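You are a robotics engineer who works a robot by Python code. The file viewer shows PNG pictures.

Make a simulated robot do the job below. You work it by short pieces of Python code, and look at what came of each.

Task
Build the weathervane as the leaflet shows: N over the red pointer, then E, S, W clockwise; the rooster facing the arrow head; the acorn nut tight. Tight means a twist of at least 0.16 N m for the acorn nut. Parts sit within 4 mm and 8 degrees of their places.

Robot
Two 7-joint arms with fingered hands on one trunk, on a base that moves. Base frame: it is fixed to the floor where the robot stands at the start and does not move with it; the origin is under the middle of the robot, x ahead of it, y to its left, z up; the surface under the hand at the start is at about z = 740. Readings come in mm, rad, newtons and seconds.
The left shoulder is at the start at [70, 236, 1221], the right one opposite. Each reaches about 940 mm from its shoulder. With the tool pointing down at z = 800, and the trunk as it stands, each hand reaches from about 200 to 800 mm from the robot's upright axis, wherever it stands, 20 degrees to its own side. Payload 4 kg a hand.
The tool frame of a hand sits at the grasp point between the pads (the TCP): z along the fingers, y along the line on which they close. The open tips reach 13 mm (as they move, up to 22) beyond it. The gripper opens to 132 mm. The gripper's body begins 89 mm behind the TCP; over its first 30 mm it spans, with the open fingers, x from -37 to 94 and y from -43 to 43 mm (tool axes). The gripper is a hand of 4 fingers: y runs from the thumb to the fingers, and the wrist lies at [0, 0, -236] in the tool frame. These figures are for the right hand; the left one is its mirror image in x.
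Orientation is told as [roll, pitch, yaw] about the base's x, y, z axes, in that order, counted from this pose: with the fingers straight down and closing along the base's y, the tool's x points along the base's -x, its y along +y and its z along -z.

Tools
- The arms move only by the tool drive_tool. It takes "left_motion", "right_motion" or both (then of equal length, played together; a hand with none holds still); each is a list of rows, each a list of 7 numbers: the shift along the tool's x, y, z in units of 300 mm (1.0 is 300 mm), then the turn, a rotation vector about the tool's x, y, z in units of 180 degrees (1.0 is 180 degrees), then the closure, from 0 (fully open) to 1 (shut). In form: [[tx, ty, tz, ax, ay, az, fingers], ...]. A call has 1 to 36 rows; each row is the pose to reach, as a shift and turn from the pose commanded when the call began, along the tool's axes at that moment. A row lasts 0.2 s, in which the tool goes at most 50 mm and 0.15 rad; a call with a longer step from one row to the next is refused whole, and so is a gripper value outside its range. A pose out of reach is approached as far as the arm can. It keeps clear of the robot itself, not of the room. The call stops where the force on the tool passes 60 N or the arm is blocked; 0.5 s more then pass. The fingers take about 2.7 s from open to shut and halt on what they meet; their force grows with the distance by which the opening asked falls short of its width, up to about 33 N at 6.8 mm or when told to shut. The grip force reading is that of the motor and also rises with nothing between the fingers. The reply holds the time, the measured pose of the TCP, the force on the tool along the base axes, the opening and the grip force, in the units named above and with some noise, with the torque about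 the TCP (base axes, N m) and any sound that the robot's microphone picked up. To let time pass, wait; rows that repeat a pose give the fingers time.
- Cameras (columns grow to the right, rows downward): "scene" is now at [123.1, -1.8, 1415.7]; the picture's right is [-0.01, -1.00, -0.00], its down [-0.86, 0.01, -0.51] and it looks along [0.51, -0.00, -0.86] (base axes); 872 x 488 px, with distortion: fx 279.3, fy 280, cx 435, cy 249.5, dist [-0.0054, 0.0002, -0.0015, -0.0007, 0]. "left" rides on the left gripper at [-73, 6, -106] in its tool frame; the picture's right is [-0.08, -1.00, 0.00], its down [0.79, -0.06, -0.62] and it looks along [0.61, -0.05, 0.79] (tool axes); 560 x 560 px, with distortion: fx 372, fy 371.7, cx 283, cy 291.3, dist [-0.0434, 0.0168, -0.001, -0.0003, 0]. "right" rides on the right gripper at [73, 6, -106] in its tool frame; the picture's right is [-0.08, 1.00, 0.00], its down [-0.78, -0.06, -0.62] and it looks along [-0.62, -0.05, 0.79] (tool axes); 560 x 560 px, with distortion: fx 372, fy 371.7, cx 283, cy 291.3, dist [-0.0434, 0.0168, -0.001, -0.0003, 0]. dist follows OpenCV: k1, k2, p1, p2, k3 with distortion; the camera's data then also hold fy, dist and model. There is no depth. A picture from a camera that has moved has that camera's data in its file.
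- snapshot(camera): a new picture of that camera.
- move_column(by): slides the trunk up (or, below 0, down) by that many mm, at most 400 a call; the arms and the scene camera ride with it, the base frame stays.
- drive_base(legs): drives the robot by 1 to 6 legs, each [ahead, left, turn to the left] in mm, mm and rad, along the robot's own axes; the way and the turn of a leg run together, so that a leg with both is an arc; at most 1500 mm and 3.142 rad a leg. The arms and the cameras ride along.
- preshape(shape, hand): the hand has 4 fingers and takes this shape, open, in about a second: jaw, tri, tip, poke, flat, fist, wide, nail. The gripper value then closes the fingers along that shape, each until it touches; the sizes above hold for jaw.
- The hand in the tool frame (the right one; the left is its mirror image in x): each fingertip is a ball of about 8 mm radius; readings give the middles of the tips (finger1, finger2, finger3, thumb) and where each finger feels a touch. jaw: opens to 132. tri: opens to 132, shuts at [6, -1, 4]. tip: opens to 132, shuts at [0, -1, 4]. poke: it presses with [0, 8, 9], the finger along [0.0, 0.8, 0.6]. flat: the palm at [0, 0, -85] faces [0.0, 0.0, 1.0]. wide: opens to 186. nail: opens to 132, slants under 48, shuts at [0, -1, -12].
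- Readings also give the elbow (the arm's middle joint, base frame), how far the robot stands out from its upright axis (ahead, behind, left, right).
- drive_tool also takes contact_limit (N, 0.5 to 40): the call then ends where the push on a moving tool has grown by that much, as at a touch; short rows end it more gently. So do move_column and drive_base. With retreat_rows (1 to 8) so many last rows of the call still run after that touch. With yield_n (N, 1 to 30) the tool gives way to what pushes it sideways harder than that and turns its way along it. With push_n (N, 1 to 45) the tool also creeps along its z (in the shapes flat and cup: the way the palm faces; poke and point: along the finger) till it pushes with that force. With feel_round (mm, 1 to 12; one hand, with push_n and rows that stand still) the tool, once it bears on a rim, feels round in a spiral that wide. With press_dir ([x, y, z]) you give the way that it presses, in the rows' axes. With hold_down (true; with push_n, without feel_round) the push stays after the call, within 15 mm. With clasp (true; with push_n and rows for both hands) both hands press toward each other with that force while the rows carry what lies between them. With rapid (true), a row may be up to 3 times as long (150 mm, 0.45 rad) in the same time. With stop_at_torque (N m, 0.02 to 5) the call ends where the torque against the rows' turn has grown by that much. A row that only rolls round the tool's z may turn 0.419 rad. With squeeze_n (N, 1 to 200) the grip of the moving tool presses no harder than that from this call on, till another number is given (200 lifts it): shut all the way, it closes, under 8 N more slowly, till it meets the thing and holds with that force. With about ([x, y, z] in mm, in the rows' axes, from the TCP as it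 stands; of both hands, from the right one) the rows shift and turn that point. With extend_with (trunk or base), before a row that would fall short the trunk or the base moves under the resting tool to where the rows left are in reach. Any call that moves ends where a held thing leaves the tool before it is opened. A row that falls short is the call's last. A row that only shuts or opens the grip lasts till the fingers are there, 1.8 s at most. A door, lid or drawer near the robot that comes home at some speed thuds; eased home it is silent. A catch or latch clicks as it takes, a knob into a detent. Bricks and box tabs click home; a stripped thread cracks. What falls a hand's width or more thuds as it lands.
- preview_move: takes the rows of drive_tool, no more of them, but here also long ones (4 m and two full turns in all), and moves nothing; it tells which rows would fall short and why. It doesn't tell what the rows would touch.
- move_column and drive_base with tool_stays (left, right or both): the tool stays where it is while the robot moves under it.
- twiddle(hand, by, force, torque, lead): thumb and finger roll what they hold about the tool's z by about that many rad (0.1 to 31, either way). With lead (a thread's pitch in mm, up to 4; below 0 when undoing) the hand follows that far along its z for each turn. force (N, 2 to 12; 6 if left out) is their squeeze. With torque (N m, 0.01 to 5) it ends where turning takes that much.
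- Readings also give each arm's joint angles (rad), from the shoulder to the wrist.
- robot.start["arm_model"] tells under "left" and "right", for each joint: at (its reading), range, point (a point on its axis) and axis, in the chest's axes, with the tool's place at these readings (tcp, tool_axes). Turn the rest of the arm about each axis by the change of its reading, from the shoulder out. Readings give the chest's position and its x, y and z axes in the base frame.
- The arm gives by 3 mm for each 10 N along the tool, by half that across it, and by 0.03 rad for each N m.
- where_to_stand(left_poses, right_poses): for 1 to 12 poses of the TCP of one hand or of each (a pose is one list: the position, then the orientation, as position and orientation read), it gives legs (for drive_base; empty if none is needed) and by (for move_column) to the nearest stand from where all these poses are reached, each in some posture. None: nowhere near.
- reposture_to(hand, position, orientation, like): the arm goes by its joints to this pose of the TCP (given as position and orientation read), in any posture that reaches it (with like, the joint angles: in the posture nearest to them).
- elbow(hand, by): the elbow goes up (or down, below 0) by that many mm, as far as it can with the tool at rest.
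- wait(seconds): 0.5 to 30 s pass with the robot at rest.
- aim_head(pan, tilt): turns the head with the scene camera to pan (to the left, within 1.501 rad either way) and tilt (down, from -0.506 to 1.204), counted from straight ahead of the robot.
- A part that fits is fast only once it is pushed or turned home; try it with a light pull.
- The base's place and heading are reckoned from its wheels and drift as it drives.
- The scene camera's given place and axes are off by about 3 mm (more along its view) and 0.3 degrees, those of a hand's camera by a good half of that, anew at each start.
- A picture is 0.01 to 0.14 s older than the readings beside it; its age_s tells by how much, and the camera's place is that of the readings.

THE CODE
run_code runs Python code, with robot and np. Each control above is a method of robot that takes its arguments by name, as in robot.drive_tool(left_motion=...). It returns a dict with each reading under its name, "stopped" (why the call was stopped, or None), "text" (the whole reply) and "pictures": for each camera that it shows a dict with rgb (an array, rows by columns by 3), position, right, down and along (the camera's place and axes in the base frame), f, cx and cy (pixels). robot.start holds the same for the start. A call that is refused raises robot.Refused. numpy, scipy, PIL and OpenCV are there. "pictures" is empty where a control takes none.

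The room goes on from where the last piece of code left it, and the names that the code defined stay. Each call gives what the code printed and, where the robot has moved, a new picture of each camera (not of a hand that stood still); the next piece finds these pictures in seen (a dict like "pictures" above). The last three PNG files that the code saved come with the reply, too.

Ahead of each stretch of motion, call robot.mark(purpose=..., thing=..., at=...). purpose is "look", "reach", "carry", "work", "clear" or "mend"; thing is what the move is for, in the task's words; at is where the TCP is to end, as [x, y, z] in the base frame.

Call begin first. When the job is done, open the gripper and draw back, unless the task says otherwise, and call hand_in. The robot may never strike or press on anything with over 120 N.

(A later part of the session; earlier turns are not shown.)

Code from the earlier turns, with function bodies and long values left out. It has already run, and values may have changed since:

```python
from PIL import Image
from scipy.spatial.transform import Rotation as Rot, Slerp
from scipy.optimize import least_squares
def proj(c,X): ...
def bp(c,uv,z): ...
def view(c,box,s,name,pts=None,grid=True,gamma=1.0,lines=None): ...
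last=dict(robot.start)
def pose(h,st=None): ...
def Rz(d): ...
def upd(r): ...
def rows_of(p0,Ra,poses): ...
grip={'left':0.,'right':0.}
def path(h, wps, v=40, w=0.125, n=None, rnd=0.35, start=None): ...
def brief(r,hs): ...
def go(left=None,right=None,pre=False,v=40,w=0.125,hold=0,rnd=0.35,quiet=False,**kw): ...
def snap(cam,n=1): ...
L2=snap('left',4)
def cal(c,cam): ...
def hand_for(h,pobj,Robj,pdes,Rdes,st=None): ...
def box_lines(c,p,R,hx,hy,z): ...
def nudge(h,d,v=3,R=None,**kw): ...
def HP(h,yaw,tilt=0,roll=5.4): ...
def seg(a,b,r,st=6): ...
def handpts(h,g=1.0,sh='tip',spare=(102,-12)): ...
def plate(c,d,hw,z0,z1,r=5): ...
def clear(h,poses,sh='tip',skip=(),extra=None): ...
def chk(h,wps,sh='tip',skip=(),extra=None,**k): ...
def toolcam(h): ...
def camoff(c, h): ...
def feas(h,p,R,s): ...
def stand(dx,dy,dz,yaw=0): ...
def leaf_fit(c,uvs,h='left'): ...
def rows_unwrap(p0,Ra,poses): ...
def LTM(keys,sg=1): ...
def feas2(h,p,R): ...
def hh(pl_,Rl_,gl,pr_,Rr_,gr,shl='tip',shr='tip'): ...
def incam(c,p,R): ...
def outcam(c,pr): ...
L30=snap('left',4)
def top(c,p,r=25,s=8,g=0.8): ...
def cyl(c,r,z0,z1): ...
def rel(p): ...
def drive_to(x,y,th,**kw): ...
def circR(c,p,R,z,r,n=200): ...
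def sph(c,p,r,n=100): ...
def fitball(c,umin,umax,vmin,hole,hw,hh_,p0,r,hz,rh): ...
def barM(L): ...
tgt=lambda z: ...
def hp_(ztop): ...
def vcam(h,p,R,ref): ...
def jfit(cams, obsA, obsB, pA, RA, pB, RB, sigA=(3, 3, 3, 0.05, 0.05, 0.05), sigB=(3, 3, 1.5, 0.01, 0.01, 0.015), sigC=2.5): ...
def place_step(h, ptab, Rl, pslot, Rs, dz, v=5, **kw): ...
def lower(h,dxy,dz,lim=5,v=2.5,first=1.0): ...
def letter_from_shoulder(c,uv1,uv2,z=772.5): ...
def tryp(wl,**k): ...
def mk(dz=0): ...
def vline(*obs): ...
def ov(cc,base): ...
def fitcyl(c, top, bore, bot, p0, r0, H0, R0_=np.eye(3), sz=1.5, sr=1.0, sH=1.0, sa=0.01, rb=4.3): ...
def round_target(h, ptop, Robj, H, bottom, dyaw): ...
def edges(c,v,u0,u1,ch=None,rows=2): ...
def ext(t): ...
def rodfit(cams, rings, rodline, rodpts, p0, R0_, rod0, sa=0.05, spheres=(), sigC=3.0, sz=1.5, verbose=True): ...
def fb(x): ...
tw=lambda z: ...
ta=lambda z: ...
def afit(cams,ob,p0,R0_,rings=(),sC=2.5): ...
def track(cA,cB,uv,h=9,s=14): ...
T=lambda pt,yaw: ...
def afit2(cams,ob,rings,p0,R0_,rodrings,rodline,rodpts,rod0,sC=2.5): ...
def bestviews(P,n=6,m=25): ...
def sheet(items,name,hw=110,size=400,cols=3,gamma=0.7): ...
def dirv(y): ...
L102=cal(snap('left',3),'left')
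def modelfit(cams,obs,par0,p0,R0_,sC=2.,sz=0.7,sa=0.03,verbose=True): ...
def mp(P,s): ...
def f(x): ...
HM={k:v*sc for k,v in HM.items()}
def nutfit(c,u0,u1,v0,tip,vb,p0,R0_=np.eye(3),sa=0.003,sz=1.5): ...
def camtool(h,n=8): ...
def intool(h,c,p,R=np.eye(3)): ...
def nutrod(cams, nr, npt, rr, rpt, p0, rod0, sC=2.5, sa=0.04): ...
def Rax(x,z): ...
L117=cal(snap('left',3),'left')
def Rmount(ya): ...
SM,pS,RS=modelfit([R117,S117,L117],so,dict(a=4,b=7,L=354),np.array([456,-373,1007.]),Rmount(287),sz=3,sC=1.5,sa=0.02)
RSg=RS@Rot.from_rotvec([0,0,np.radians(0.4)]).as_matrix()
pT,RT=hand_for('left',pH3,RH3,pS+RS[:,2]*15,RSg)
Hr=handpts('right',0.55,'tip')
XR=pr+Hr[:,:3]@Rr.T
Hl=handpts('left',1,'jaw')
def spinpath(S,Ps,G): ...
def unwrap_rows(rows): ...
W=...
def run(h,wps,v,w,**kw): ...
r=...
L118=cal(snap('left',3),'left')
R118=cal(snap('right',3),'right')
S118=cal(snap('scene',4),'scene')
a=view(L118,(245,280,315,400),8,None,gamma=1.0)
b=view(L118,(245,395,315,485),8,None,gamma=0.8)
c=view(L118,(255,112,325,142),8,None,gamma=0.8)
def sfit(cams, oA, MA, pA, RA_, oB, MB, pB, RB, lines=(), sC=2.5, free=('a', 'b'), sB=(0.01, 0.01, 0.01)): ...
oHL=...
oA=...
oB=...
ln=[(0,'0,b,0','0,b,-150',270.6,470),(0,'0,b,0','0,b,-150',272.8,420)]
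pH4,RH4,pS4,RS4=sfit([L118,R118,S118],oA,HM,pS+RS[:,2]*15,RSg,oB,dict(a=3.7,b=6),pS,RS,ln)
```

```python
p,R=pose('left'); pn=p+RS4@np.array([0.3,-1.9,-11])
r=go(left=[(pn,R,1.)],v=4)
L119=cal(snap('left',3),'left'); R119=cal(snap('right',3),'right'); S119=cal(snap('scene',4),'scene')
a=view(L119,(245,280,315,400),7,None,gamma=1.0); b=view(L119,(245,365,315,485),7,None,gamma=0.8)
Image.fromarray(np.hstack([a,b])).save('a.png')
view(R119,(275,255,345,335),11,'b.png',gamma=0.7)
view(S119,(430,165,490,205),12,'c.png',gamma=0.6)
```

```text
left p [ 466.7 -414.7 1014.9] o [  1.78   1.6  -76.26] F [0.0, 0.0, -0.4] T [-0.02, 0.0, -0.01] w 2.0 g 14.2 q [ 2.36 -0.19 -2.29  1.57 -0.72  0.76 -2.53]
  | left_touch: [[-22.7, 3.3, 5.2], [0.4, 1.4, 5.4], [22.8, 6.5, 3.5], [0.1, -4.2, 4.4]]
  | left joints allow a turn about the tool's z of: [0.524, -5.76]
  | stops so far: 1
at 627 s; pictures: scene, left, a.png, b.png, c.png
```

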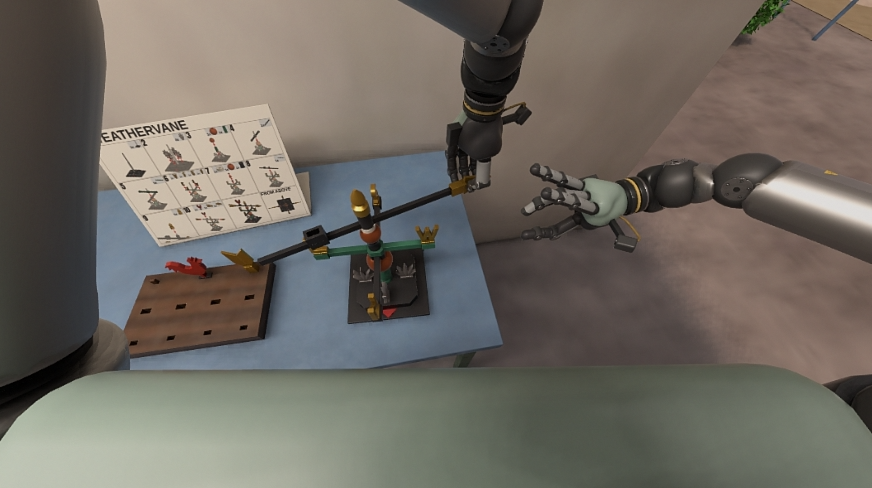

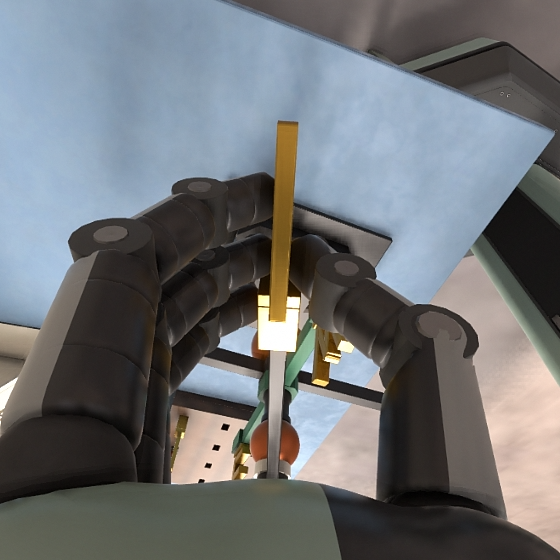

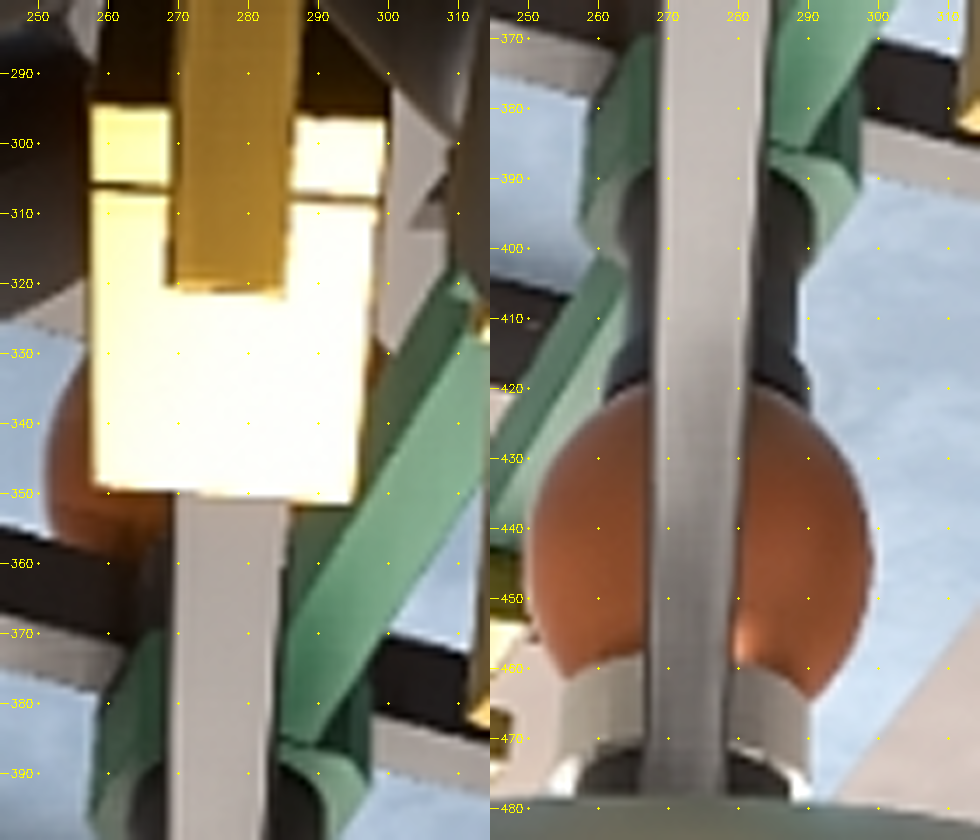

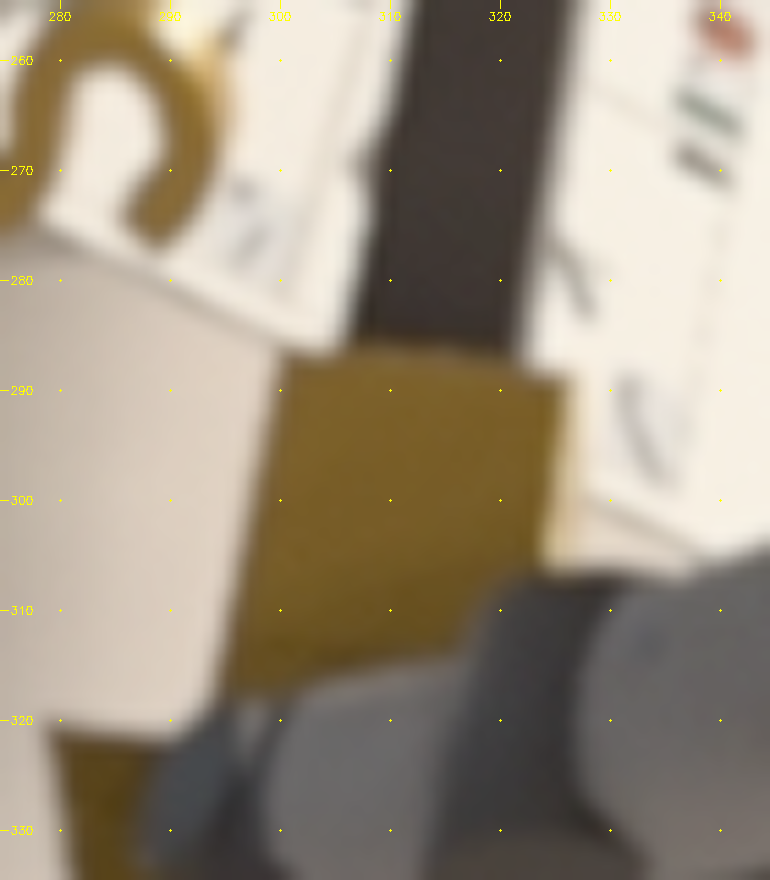

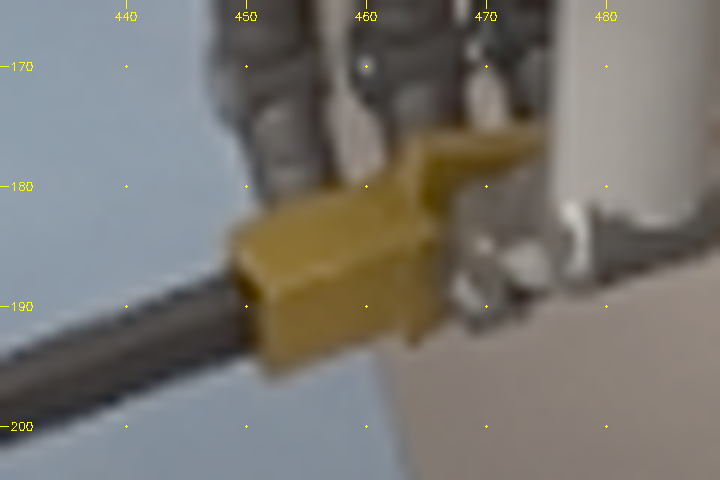

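```python
print(track(R118,R119,(316,262),9),track(S118,S119,(420,200),9))
dR=track(R118,R119,(340,160),14)[0]; dS=track(S118,S119,(365,205),14)[0]; print(dR,dS)
oA=oHL+[(1,'-a,-b,0',(299.8,285.2)),(1,'-a,b,0',(326.3,288.3)),(1,'-a,-b,h',(293.6,321.3)),(1,'-t,-w,h',(278.5,320.2)),(2,'a,b,0',(448.3,184)),(2,'-a,b,0',(451.7,188.3)),(2,'-a,-b,0',(452,196))]
oB2=[(i,s,np.array(uv)+(dR if i==1 else dS)) for i,s,uv in oB if i>0]
ln=[(0,'0,b,10','0,b,-150',u,v) for u,v in((277.6,352),(274.7,420),(272.5,470))]
pH5,RH5,pS5,RS5=sfit([L119,R119,S119],oA,HM,pH4+(pose('left')[0]-p),RH4,oB2,dict(a=3.84,b=6.08),pS4,RS4,ln,sC=4)
```

```text
(array([-0.14, -0.06]), np.float32(0.9997378)) (array([0.05, 0.  ]), np.float32(0.9993274))
[0.02 0.07] [ 0.08 -0.04]
res [0.3, -0.4, -0.2, -0.7, 0.3, 1.3, -0.1, 1.7, -0.4, -0.7, 0.1, -0.7, -0.2, -0.2, 0.1, -0.2, 0.0, 0.9, 0.8, -0.1, -0.4, -1.9, -0.5, 1.1, 0.0, -0.8, 0.2, 0.4, -0.2, 0.1, -0.1, 0.1, -0.4, -0.1, 0.1, -0.2, 0.5, 0.2, 0.2, 0.1, -0.1, 0.4, 0.0, -0.1, -0.0, -0.0, 0.0]
scale 0.98 {'a': 3.78, 'b': 6.0} shift [array([ 2.47,  2.87, -1.13]), array([1.74, 3.01, 0.15])]
B [ 452.69 -377.28 1009.31] az -73.9 A in B [0.49 0.51 1.88] sd [0.24 0.26 0.32] rot [-0.39 -0.23  0.53]
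at 627 s; pictures: none, as the robot has not moved
```

```python
robot.mark(purpose='work',thing='arrow head',at=[459,-390,1014])
p,R=pose('left'); p1=p+RS5@np.array([-0.5,-0.5,-0.5]); p2=p+RS5@np.array([-0.5,-0.5,-29])
r=go(left=[(p1,R,1.),(p2,R,1.)],v=1.8,rnd=0.1,contact_limit=4)
print('moved',RS5.T@(pose('left')[0]-p))
L120=cal(snap('left',3),'left'); R120=cal(snap('right',3),'right')
view(R120,(275,225,345,335),8,'b.png',gamma=0.7); view(L120,(235,280,325,485),4.5,'a.png',gamma=0.9)
print('base',track(R119,R120,(20,72),10),'nut',track(R119,R120,(400,160),14))
```

```text
left p [ 458.2 -390.3 1013.8] o [  1.66   1.38 -76.26] F [0.3, -2.1, -1.5] T [-0.01, 0.01, 0.02] w 2.0 g 14.3 q [ 2.38 -0.12 -2.29  1.67 -0.71  0.71 -2.53]
STOPPED stopped in row 18 (left hand): the force on the tool changed by as much as was asked; the commanded pose now lies on the row's line, as far along as the tool got
  | left_touch: [[-22.9, 3.1, 5.2], [0.2, 2.0, 5.0], [23.2, 6.2, 3.3], [-0.7, -4.0, 3.9]]
  | left joints allow a turn about the tool's z of: [0.524, -5.76]
  | stops so far: 1
  | stopped in row 18 (left hand): the force on the tool changed by as much as was asked; the commanded pose now lies on the row's line, as far along as the tool got
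moved [ -1.41  -0.47 -25.82]
Traceback (most recent call last):
  File "code288", line 7, in <module>
    print('base',track(R119,R120,(20,72),10),'nut',track(R119,R120,(400,160),14))
                 ~~~~~^^^^^^^^^^^^^^^^^^^^^^
  File "code224", line 6, in track
    m=cv2.matchTemplate(W,T,cv2.TM_CCOEFF_NORMED); j,i=np.unravel_index(m.argmax(),m.shape)
cv2.error: OpenCV(4.12.0) /io/opencv/modules/imgproc/src/templmatch.cpp:1179: error: (-215:Assertion failed) _img.size().height <= _templ.size().height && _img.size().width <= _templ.size().width in function 'matchTemplate'
at 631 s; pictures: scene, left, b.png, a.png
```

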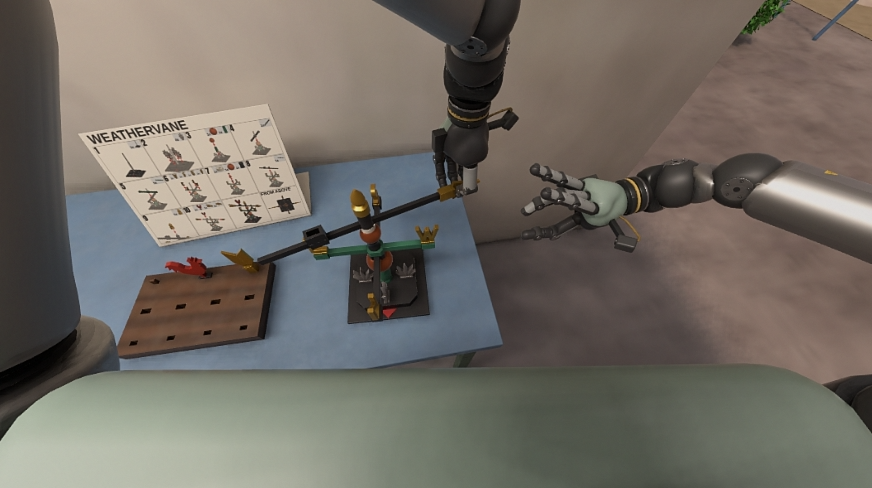

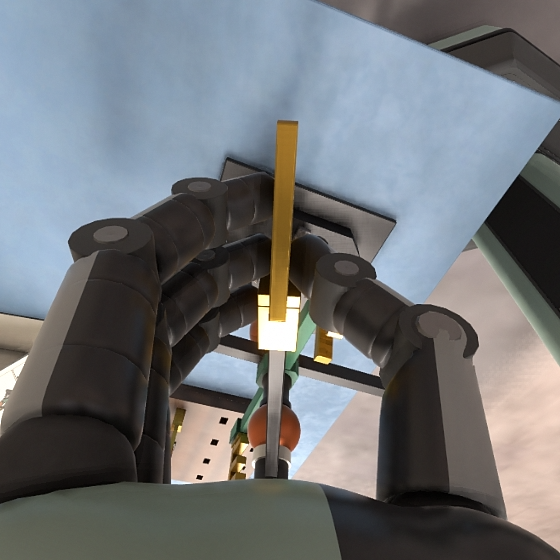

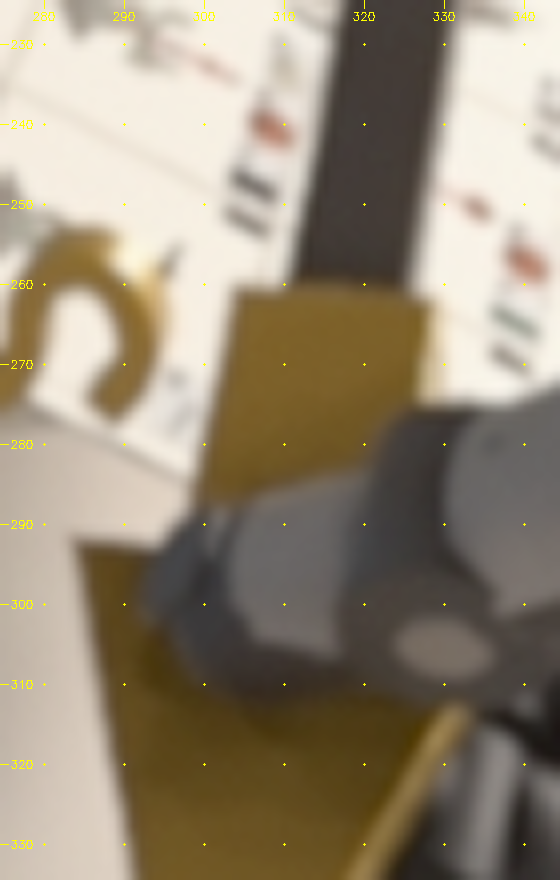

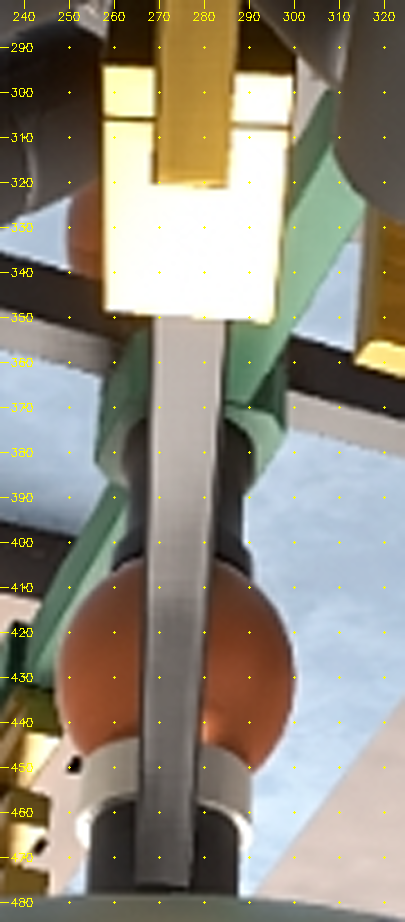

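```python
print('base',track(R119,R120,(98,75),12),track(R119,R120,(95,262),10),'nut',track(R119,R120,(400,160),14))
p,R=pose('left'); ax=RS5[:,2]
r=go(left=[(p-ax*3,R,1.)],v=0.7,contact_limit=4); ph0=pose('left')[0]; print('push',RS5.T@(ph0-p))
R121=cal(snap('right',2),'right'); print('sleeve',track(R120,R121,(305,261),8),'nut',track(R119,R121,(400,160),14),'base',track(R119,R121,(98,75),12))
r=go(left=[(ph0+ax*3.5,R,1.)],v=0.7,contact_limit=5); print('pull',RS5.T@(pose('left')[0]-p))
R122=cal(snap('right',2),'right'); print('sleeve',track(R120,R122,(305,261),8),'nut',track(R119,R122,(400,160),14))
```

```text
base (array([-0.04, -0.03]), np.float32(0.9993192)) (array([-0.04,  0.03]), np.float32(0.99920404)) nut (array([-0.06,  0.1 ]), np.float32(0.9989264))
left p [ 458.4 -390.3 1013.7] o [  1.83   1.55 -76.38] F [0.1, -0.8, 0.6] T [-0.02, 0.01, -0.01] w 2.0 g 13.7 q [ 2.38 -0.13 -2.29  1.67 -0.72  0.71 -2.53]
STOPPED stopped in row 6 (left hand): the force on the tool changed by as much as was asked; the commanded pose now lies on the row's line, as far along as the tool got
  | left_touch: [[-22.5, 3.3, 5.4], [0.2, 1.7, 5.7], [23.4, 6.3, 3.6], [0.0, -4.3, 4.0]]
  | left joints allow a turn about the tool's z of: [0.524, -5.76]
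  | stops so far: 1
  | stopped in row 6 (left hand): the force on the tool changed by as much as was asked; the commanded pose now lies on the row's line, as far along as the tool got
push [ 0.19 -0.1   0.05]
sleeve (array([-0.01,  0.1 ]), np.float32(0.99913055)) nut (array([-0.08,  0.13]), np.float32(0.998279)) base (array([-0.09, -0.07]), np.float32(0.99823123))
left p [ 459.3 -394.3 1012.9] o [  1.49   1.2  -76.32] F [0.0, 0.6, 0.1] T [0.01, 0.02, -0.02] w 2.0 g 13.5 q [ 2.37 -0.13 -2.29  1.66 -0.71  0.71 -2.53]
  | left_touch: [[-23.2, 3.3, 5.3], [0.5, 2.2, 4.2], [23.3, 5.7, 4.1], [0.4, -3.9, 4.2]]
  | left joints allow a turn about the tool's z of: [0.524, -5.76]
  | stops so far: 1
pull [-0.03 -1.01  4.12]
sleeve (array([-0.04,  2.29]), np.float32(0.9786665)) nut (array([0.  , 0.03]), np.float32(0.99964267))
at 635 s; pictures: scene
```

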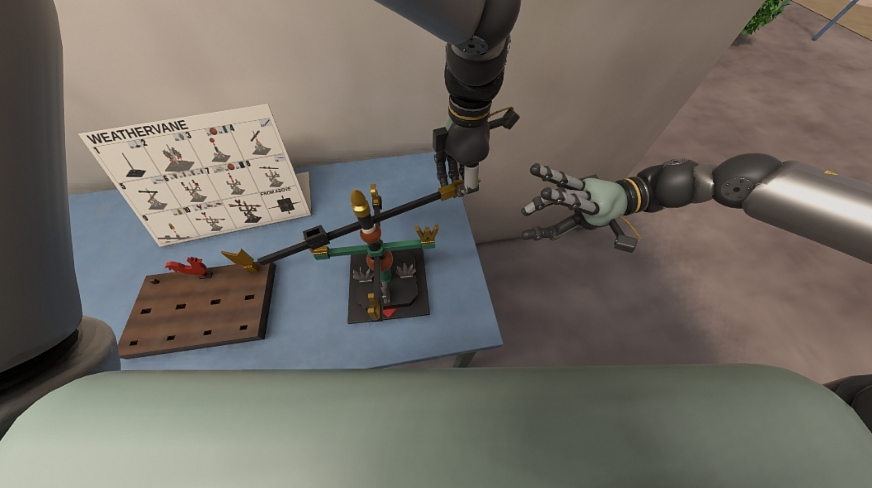

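```python
p,R=pose('left')
r=go(left=[(ph0-ax*4.0,R,1.)],v=0.8,contact_limit=12); ph1=pose('left')[0]; print('push',RS5.T@(ph1-ph0))
R123=cal(snap('right',2),'right'); L123=cal(snap('left',2),'left'); print('sleeve',track(R120,R123,(305,261),8),'nut',track(R119,R123,(400,160),14),'base',track(R119,R123,(98,75),12),'in hand',track(L120,L123,(277,300),20))
```

```text
left p [ 458.5 -391.5 1012.5] o [  1.6    0.97 -76.55] F [1.8, -9.9, -1.1] T [-0.03, -0.01, -0.02] w 2.5 g 13.8 q [ 2.38 -0.11 -2.29  1.68 -0.71  0.7  -2.53]
  | left_touch: [[-22.7, 2.3, 5.4], [-0.5, 2.0, 4.9], [23.2, 5.6, 3.4], [0.4, -4.8, 4.9]]
  | left joints allow a turn about the tool's z of: [0.698, -5.76]
  | stops so far: 1
push [-0.21 -1.23  1.15]
sleeve (array([ 0.52, -0.87]), np.float32(0.9851055)) nut (array([ 0.2 , -0.72]), np.float32(0.9946812)) base (array([0.33, 0.06]), np.float32(0.98515016)) in hand (array([-0.01, -1.02]), np.float32(0.9946247))
at 637 s; pictures: scene, left
```

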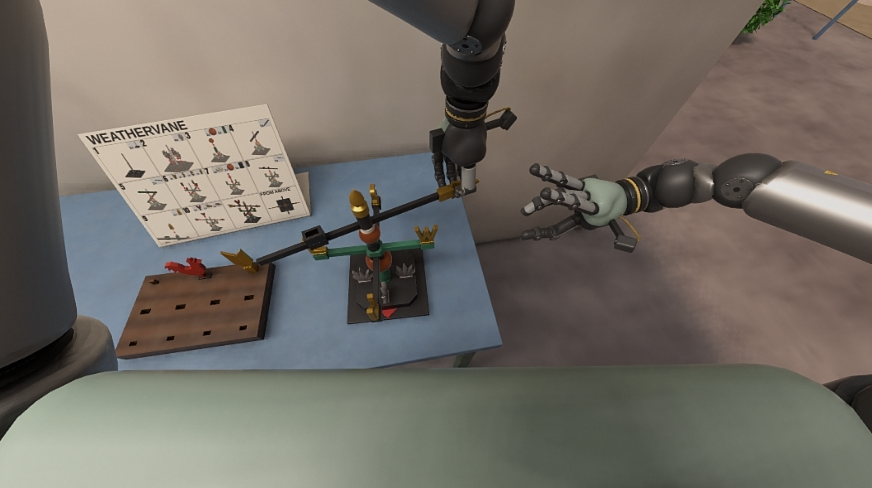

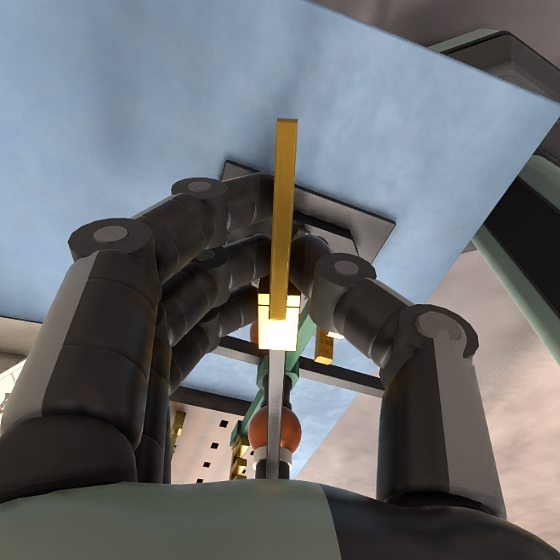

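```python
p,R=pose('left')
r=go(left=[(ph0+ax*3.0+[0,0,0.3],R,1.)],v=0.9); print('pull',RS5.T@(pose('left')[0]-ph0))
R124=cal(snap('right',2),'right'); print('sleeve',track(R120,R124,(305,261),8),'nut',track(R119,R124,(400,160),14),'base',track(R119,R124,(98,75),12),last['left_mean force'])
```

```text
left p [ 459.1 -391.2 1014.5] o [  1.55   0.86 -76.55] F [2.4, -8.5, -3.6] T [-0.07, 0.01, 0.01] w 2.4 g 13.8 q [ 2.38 -0.11 -2.29  1.68 -0.71  0.7  -2.53]
  | left_touch: [[-22.7, 3.5, 4.7], [0.4, 1.7, 4.5], [23.3, 6.0, 3.5], [1.3, -4.1, 3.9]]
  | left joints allow a turn about the tool's z of: [0.698, -5.76]
  | stops so far: 1
pull [0.41 0.78 1.08]
sleeve (array([ 1.38, -0.08]), np.float32(0.98295015)) nut (array([ 0.21, -0.52]), np.float32(0.9881345)) base (array([0.21, 0.01]), np.float32(0.9925542)) [0.19, 0.18, -0.34]
at 639 s; pictures: scene
```

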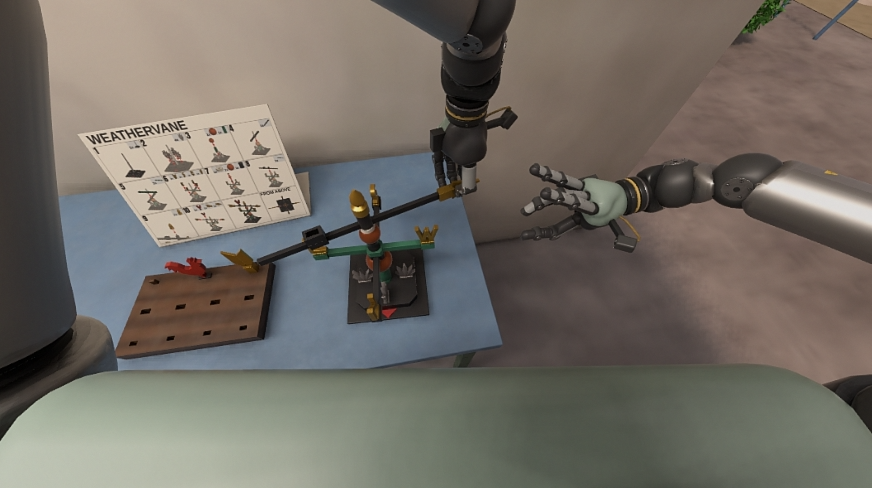

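```python
r=nudge('left',ax*5.5+[0,0,-1.0],v=1.0); print('pull',RS5.T@(pose('left')[0]-ph0))
R124=cal(snap('right',2),'right'); print('sleeve',track(R120,R124,(305,261),8),'nut',track(R119,R124,(400,160),14),'base',track(R119,R124,(98,75),12))
```

```text
left p [ 459.3 -392.3 1014.6] o [  1.43   1.09 -76.26] F [0.1, 0.9, -1.7] T [0.02, -0.06, 0.01] w 2.4 g 14.1 q [ 2.37 -0.12 -2.29  1.66 -0.71  0.71 -2.53]
  | left_touch: [[-23.3, 2.7, 4.9], [1.0, 2.5, 5.1], [22.4, 7.0, 3.7], [0.5, -4.5, 4.7]]
  | left joints allow a turn about the tool's z of: [0.524, -5.76]
  | stops so far: 1
pull [0.3  0.85 2.19]
sleeve (array([0.69, 1.76]), np.float32(0.97727656)) nut (array([0.04, 0.14]), np.float32(0.998695)) base (array([-0.04,  0.  ]), np.float32(0.99892044))
at 640 s; pictures: scene
```

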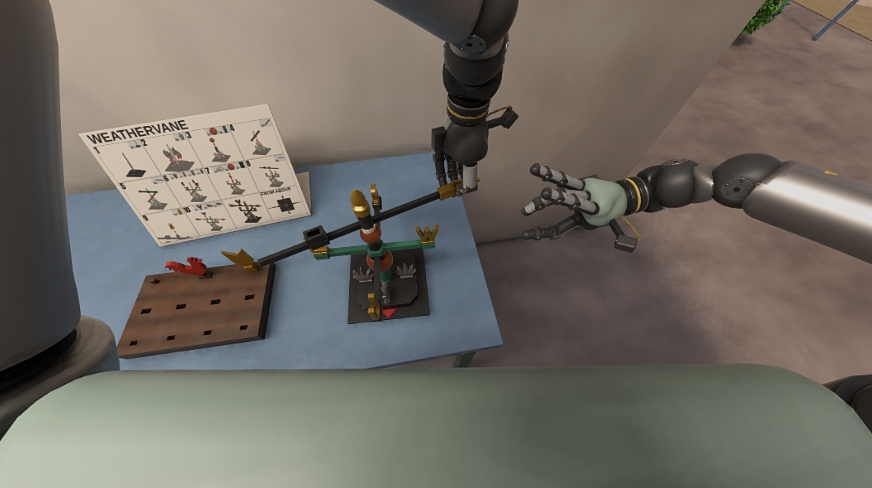

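```python
S124=cal(snap('scene',5),'scene')
view(S124,(295,215,455,335),7,'s.png',gamma=0.6)
```

```text
at 640 s; pictures: s.png
```

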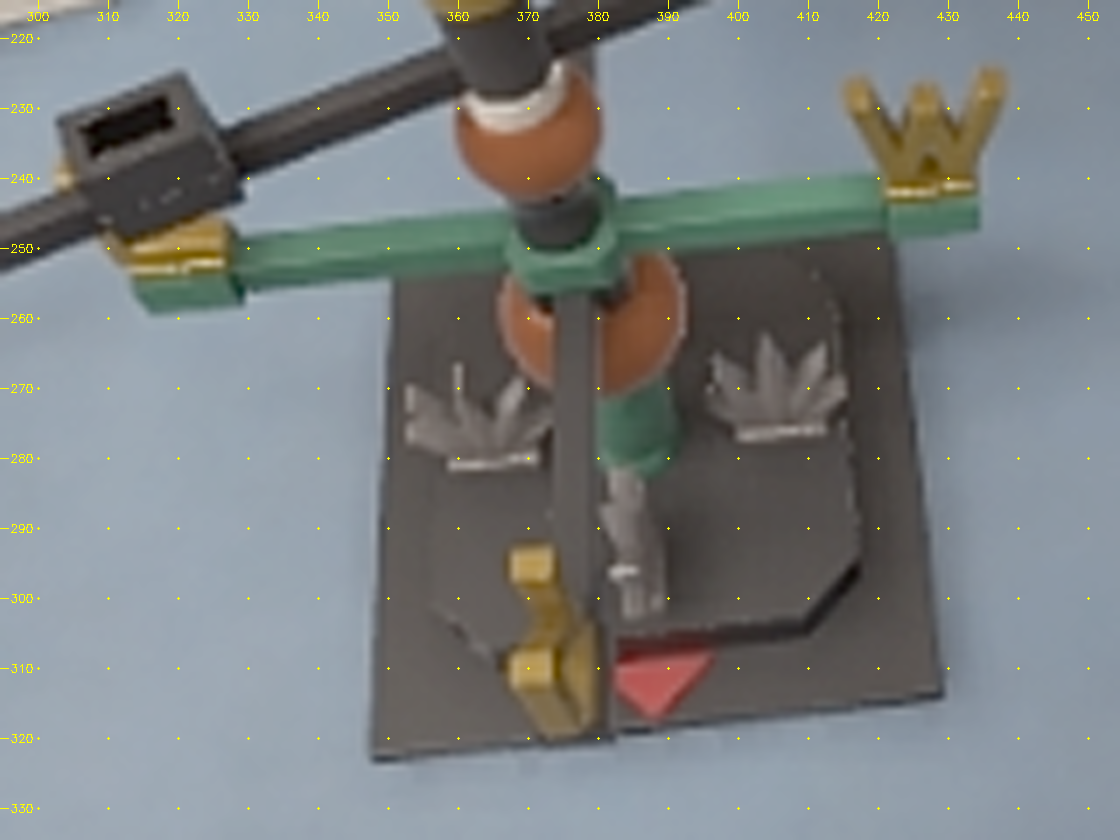

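```python
a0=bp(S124,(347.5,323.3),740); a1=bp(S124,(429.3,314.3),740); yb=np.degrees(np.arctan2(*(a0-a1)[[1,0]])); print('base edge',yb,np.linalg.norm(a0-a1))
g0=bp(S124,(330,247.7),912); g1=bp(S124,(419,239.5),912); print('green',np.degrees(np.arctan2(*(g0-g1)[[1,0]])))
p,R=pose('left'); r=go(left=[(p-ax*4.5,R,1.)],v=1.0,contact_limit=2.5)
R125=cal(snap('right',2),'right'); print('sleeve',track(R120,R125,(305,261),8))
p,R=pose('left'); c0=p-ax*181.4-RS5[:,0]*1.3; print('centre',c0)
dyaw=yb-106.0; print(dyaw)
W=[(c0+Rz(dyaw*s)@(p-c0),Rz(dyaw*s)@R,1.) for s in np.linspace(0.125,1,8)]
chk('left',W,'jaw',skip=('arrow',)); tryp(W,v=7,w=0.04)
print('hands',min((np.linalg.norm((a+Hl[:,:3]@B_.T)[:,None]-XR[None],axis=2)-Hr[:,3][None]-Hl[:,3][:,None]).min() for a,B_,g in path('left',W,10,0.1)))
tipend=c0+Rz(dyaw)@(ax*229); print('head tip',tipend,'to right hand',(np.linalg.norm(XR-tipend,axis=1)-Hr[:,3]).min())
```

```text
base edge 87.56717929650526 200.16586813388295
green 87.31727623062413
left p [ 460.3 -390.4 1013.8] o [  1.43   1.09 -76.26] F [0.8, -1.3, -0.4] T [-0.01, 0.0, -0.01] w 2.4 g 13.9 q [ 2.38 -0.12 -2.29  1.67 -0.71  0.71 -2.53]
STOPPED stopped in row 6 (left hand): the force on the tool changed by as much as was asked; the commanded pose now lies on the row's line, as far along as the tool got
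  | left_touch: [[-23.1, 3.1, 4.4], [-0.5, 2.0, 4.6], [22.8, 5.8, 4.2], [-0.5, -4.0, 4.3]]
  | left joints allow a turn about the tool's z of: [0.698, -5.76]
  | stops so far: 1
  | stopped in row 6 (left hand): the force on the tool changed by as much as was asked; the commanded pose now lies on the row's line, as far along as the tool got
sleeve (array([0.57, 0.6 ]), np.float32(0.98293215))
centre [ 408.91 -216.49 1009.19]
-18.43282070349474
clear {}
every row is in reach
hands -2.1347408329416773
head tip [ 399.4  -445.22 1015.04] to right hand 65.30287461311389
at 642 s; pictures: scene
```

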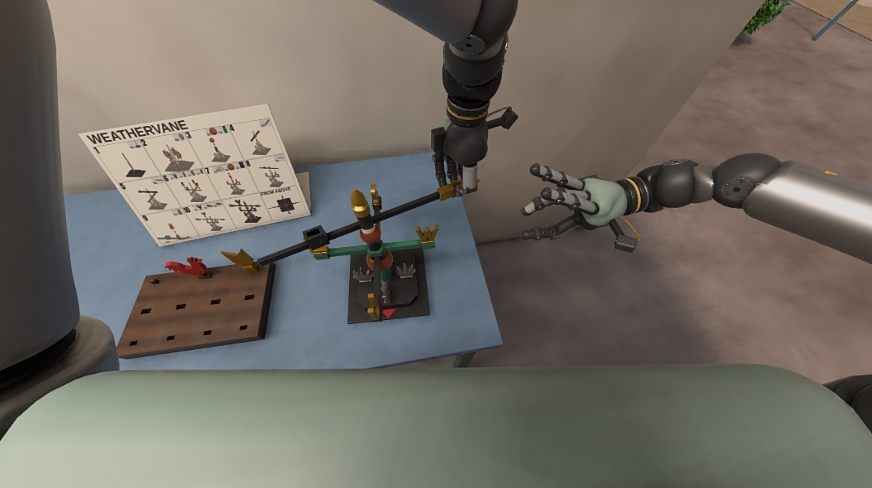

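```python
robot.mark(purpose='work',thing='arrow',at=[float(x) for x in W[-1][0]])
pr,Rr=pose('right'); wr=[(np.array([305,-535,1022.]),Rz(8)@Rr,0.55)]
r=go(left=W,right=wr,pre=True,v=7,w=0.035)
if 'every row' in r['text']:
    r=go(left=W,right=wr,v=7,w=0.035,contact_limit=8)
L126=cal(snap('left',3),'left'); R126=cal(snap('right',3),'right'); S126=cal(snap('scene',4),'scene')
view(S126,(255,190,485,335),4.8,'s.png',gamma=0.6); view(L126,(235,280,325,485),4.5,'a.png',gamma=0.9)
```

```text
11 rows: every row is in reach
left fingertips at the last pose, as now bent (base frame): [[409.0, -421.0, 1008.0], [410.0, -398.0, 1010.0], [416.0, -375.0, 1010.0], [391.0, -396.0, 1010.0]]
right fingertips at the last pose, as now bent (base frame): [[281.0, -524.0, 1124.0], [304.0, -520.0, 1058.0], [327.0, -517.0, 1124.0], [307.0, -540.0, 984.0]]
left p [ 401.7 -398.3 1014.8] o [  1.38   1.38 -94.6 ] F [0.2, -4.2, -0.4] T [0.0, 0.01, 0.04] w 2.5 g 13.8 q [ 2.45 -0.12 -2.22  1.83 -0.65  0.66 -2.68]
right p [ 306.4 -533.4 1022.8] o [76.03 -0.34  8.08] F [0.3, 0.4, 0.0] T [0.0, -0.02, -0.01] w 59.2 g 0.1 q [ 1.45  1.44 -1.69  1.98 -0.74  1.13  0.63]
  | left_touch: [[-21.9, 3.3, 5.7], [-0.1, 2.3, 5.7], [23.8, 5.9, 4.6], [1.2, -3.7, 3.7]]
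  | left joints allow a turn about the tool's z of: [0.349, -5.934]
  | right joints allow a turn about the tool's z of: [2.443, -3.665]
  | stops so far: 1
at 646 s; pictures: scene, right, left, s.png, a.png
```

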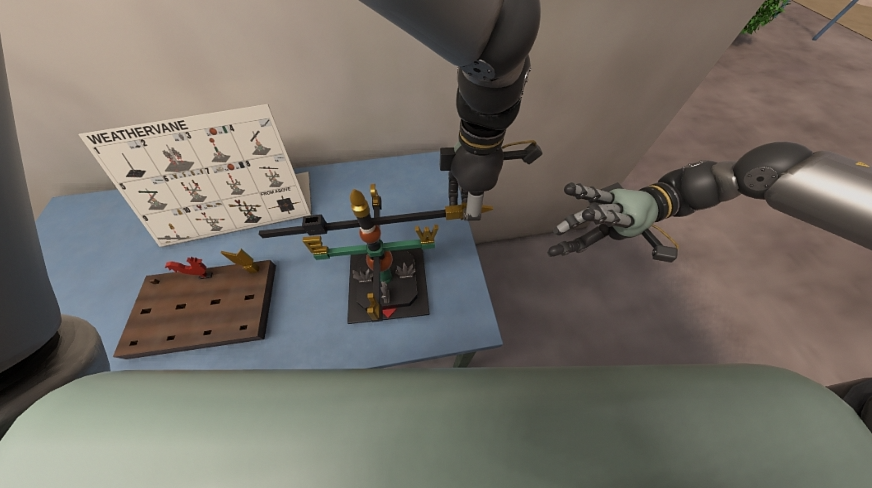

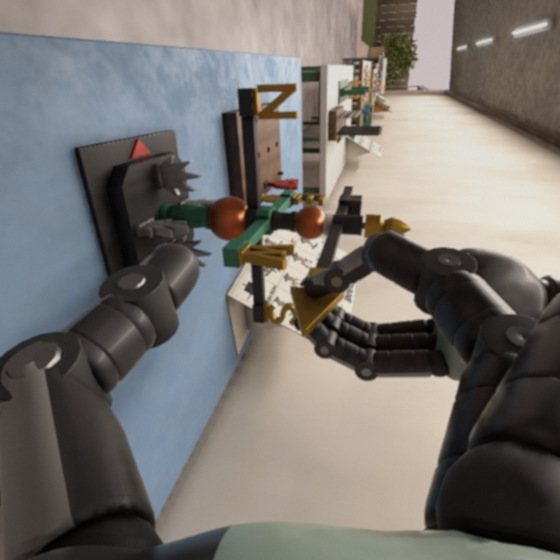

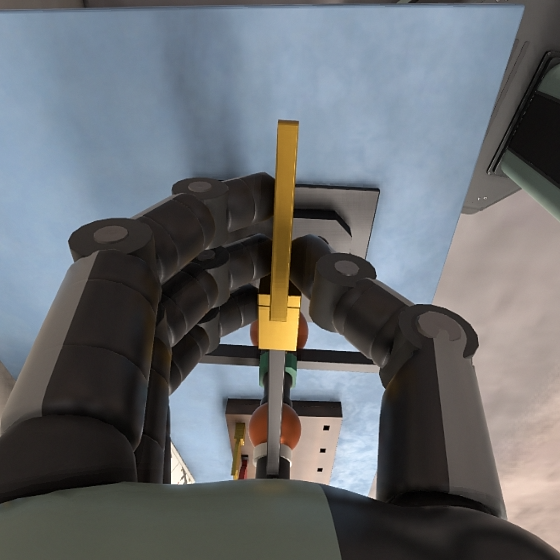

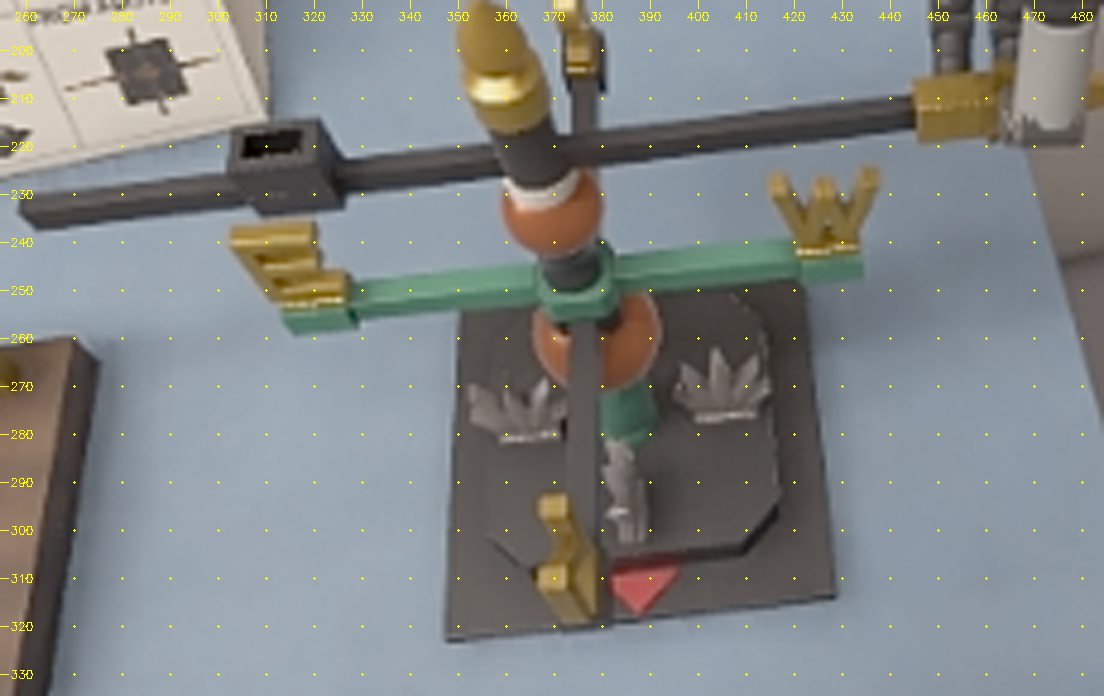

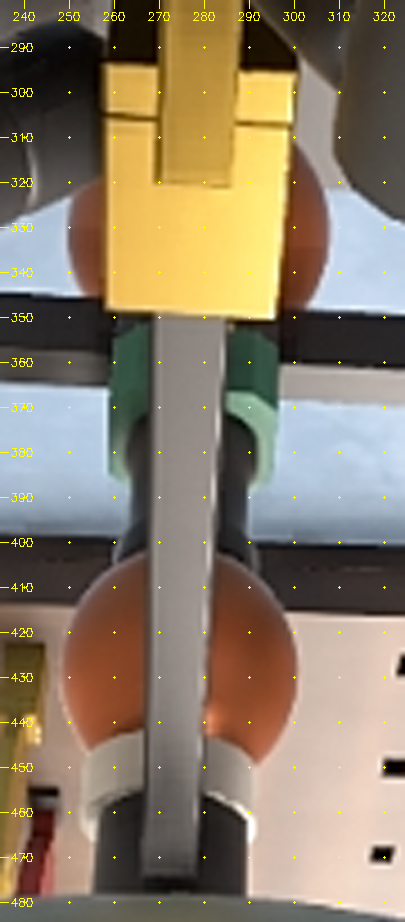

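```python
view(L2,(385,90,515,300),5,'a.png',gamma=0.7); view(L30,(430,125,555,295),6,'b.png',gamma=0.7)
a=view(L102,(295,145,380,195),10,None,gamma=0.7); b=view(L102,(420,170,540,220),7.09,None,gamma=0.7); w_=min(a.shape[1],b.shape[1])
Image.fromarray(np.vstack([a[:,:w_],b[:,:w_]])).save('c.png'); print(L2['position'],L30['position'],L102['position'])
```

```text
[402.2 216.7 969.2] [ 380.9  223.4 1010.2] [ 487.53   86.93 1158.67]
at 646 s; pictures: a.png, b.png, c.png
```

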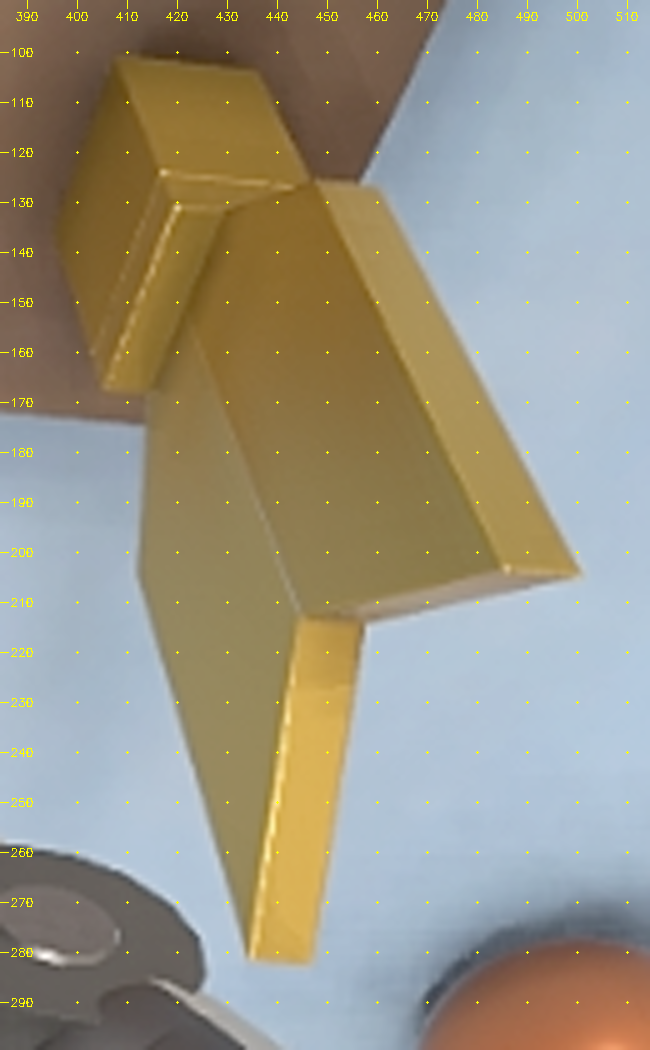

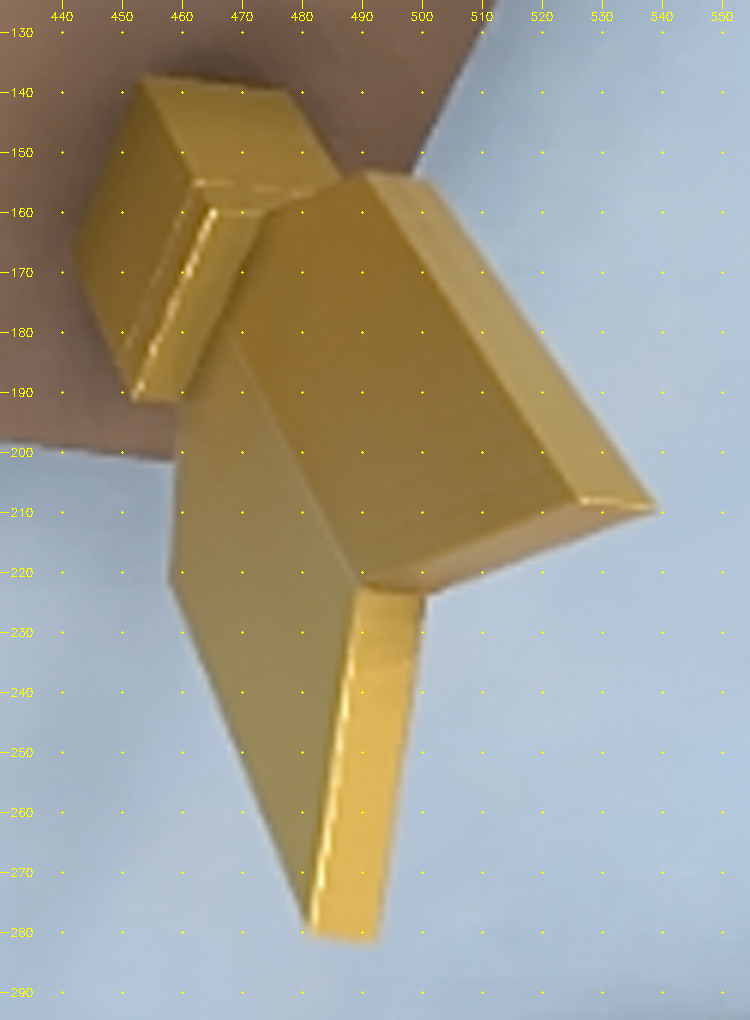

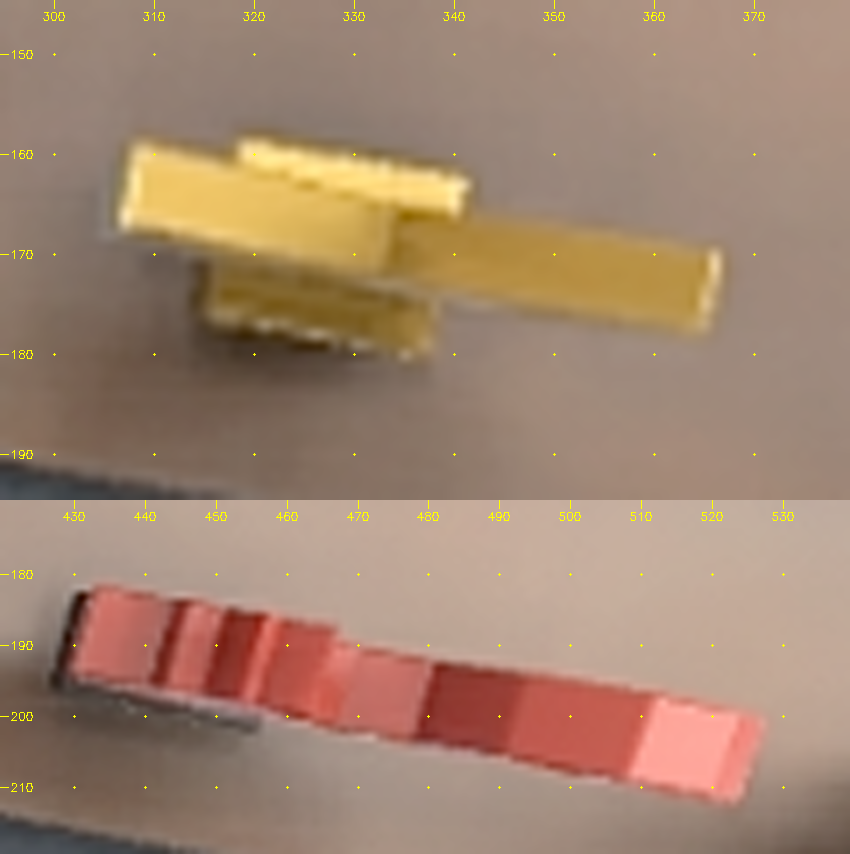

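```python
k2=['-a,b,0','a,b,0','-a,-b,0','-a,b,h','-a,-b,h','-t,w,k','t,w,k','-t,-w,k','-t,w,H','t,w,H','-t,0,N','t,0,N','-t,-w,H','t,-w,H']
u2=[(407.7,100.5),(436.3,103.7),(395.3,135.5),(420,130.7),(405,167),(448,125.3),(460.3,127),(412,204.3),(485.7,203),(501,204.3),(444,212.7),(457.7,214),(434,281.5),(447,282.5)]
u30=[(453,136.7),(477.7,139.7),(441.7,166.3),(465.3,159.3),(451.7,191.3),(490.5,153),(501.3,154.3),(457.7,221),(526.3,207.7),(539.3,209.3),(489,222),(500.7,223.7),(481.3,280.5),(492.7,281.7)]
TO=[(1,s,u) for s,u in zip(k2,u2)]+[(2,s,u) for s,u in zip(k2,u30)]+[(0,'-t,-w,H',(307.7,158.7)),(0,'t,-w,H',(306.5,167.3)),(0,'-t,w,H',(366.7,169.5)),(0,'t,w,H',(365.3,177.7)),(0,'-a,-b,h',(318.5,158.3)),(0,'-a,b,h',(341.5,162.5))]
TM,pTl,RTl=modelfit([L102,L2,L30],TO,dict(a=7.7,b=10.3,h=29.6,t=3,w=22,k=45,H=97,N=77),np.array([481,120,771.5]),np.eye(3),sz=1.,sC=3,sa=0.012)
print({k:round(v*0.98,1) for k,v in HM.items()})
P=TM; poly=np.array([(P['b'],P['h']),(P['w'],P['k']),(P['w'],P['H']),(0,P['N']),(0,P['h'])]); x_,y_=poly.T; cr=x_*np.roll(y_,-1)-np.roll(x_,-1)*y_; A_=cr.sum()/2; zc=((y_+np.roll(y_,-1))*cr).sum()/(6*A_)
Vp=2*A_*2*P['t']; g=P['h']-5; Vs=(4*P['a']*P['b']-8.4*12.8)*g; Vc=4*P['a']*P['b']*5; print('CoM',(Vp*zc+Vs*g/2+Vc*(g+2.5))/(Vp+Vs+Vc),Vp+Vs+Vc)
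print('rack corner now',bp(S126,(270.3,260),771.5),'then',bp(L102,(288,190),771.5))
view(S126,(155,235,275,290),9,'s.png',gamma=0.7,pts=proj(S126,np.array([pTl+RTl@mp(TM,s) for s in('-a,-b,0','-t,w,H','-t,-w,H','-t,0,N')])))
```

```text
{'a': 7.9, 'b': 10.3, 'h': 30.8, 't': 2.9, 'w': 22.0, 'k': 45.8, 'H': 97.7, 'N': 77.5} [478.33 118.8  771.38] [ 0.03 -0.1  -0.09] [array([ 2.01, -1.49, -2.82]), array([ 2.38,  0.41, -3.24])] rms 0.25 max 0.6 (2, '-a,-b,h', (451.7, 191.3))
{'a': np.float64(7.7), 'b': np.float64(10.4), 'h': np.float64(29.7), 'g': np.float64(24.5), 't': np.float64(3.0), 'w': np.float64(22.2), 'e': np.float64(1.7), 'H': np.float64(87.6)}
CoM 45.72483140135245 20837.350158690802
rack corner now [503.27  85.08 771.5 ] then [504.01  85.88 771.5 ]
at 646 s; pictures: s.png
```

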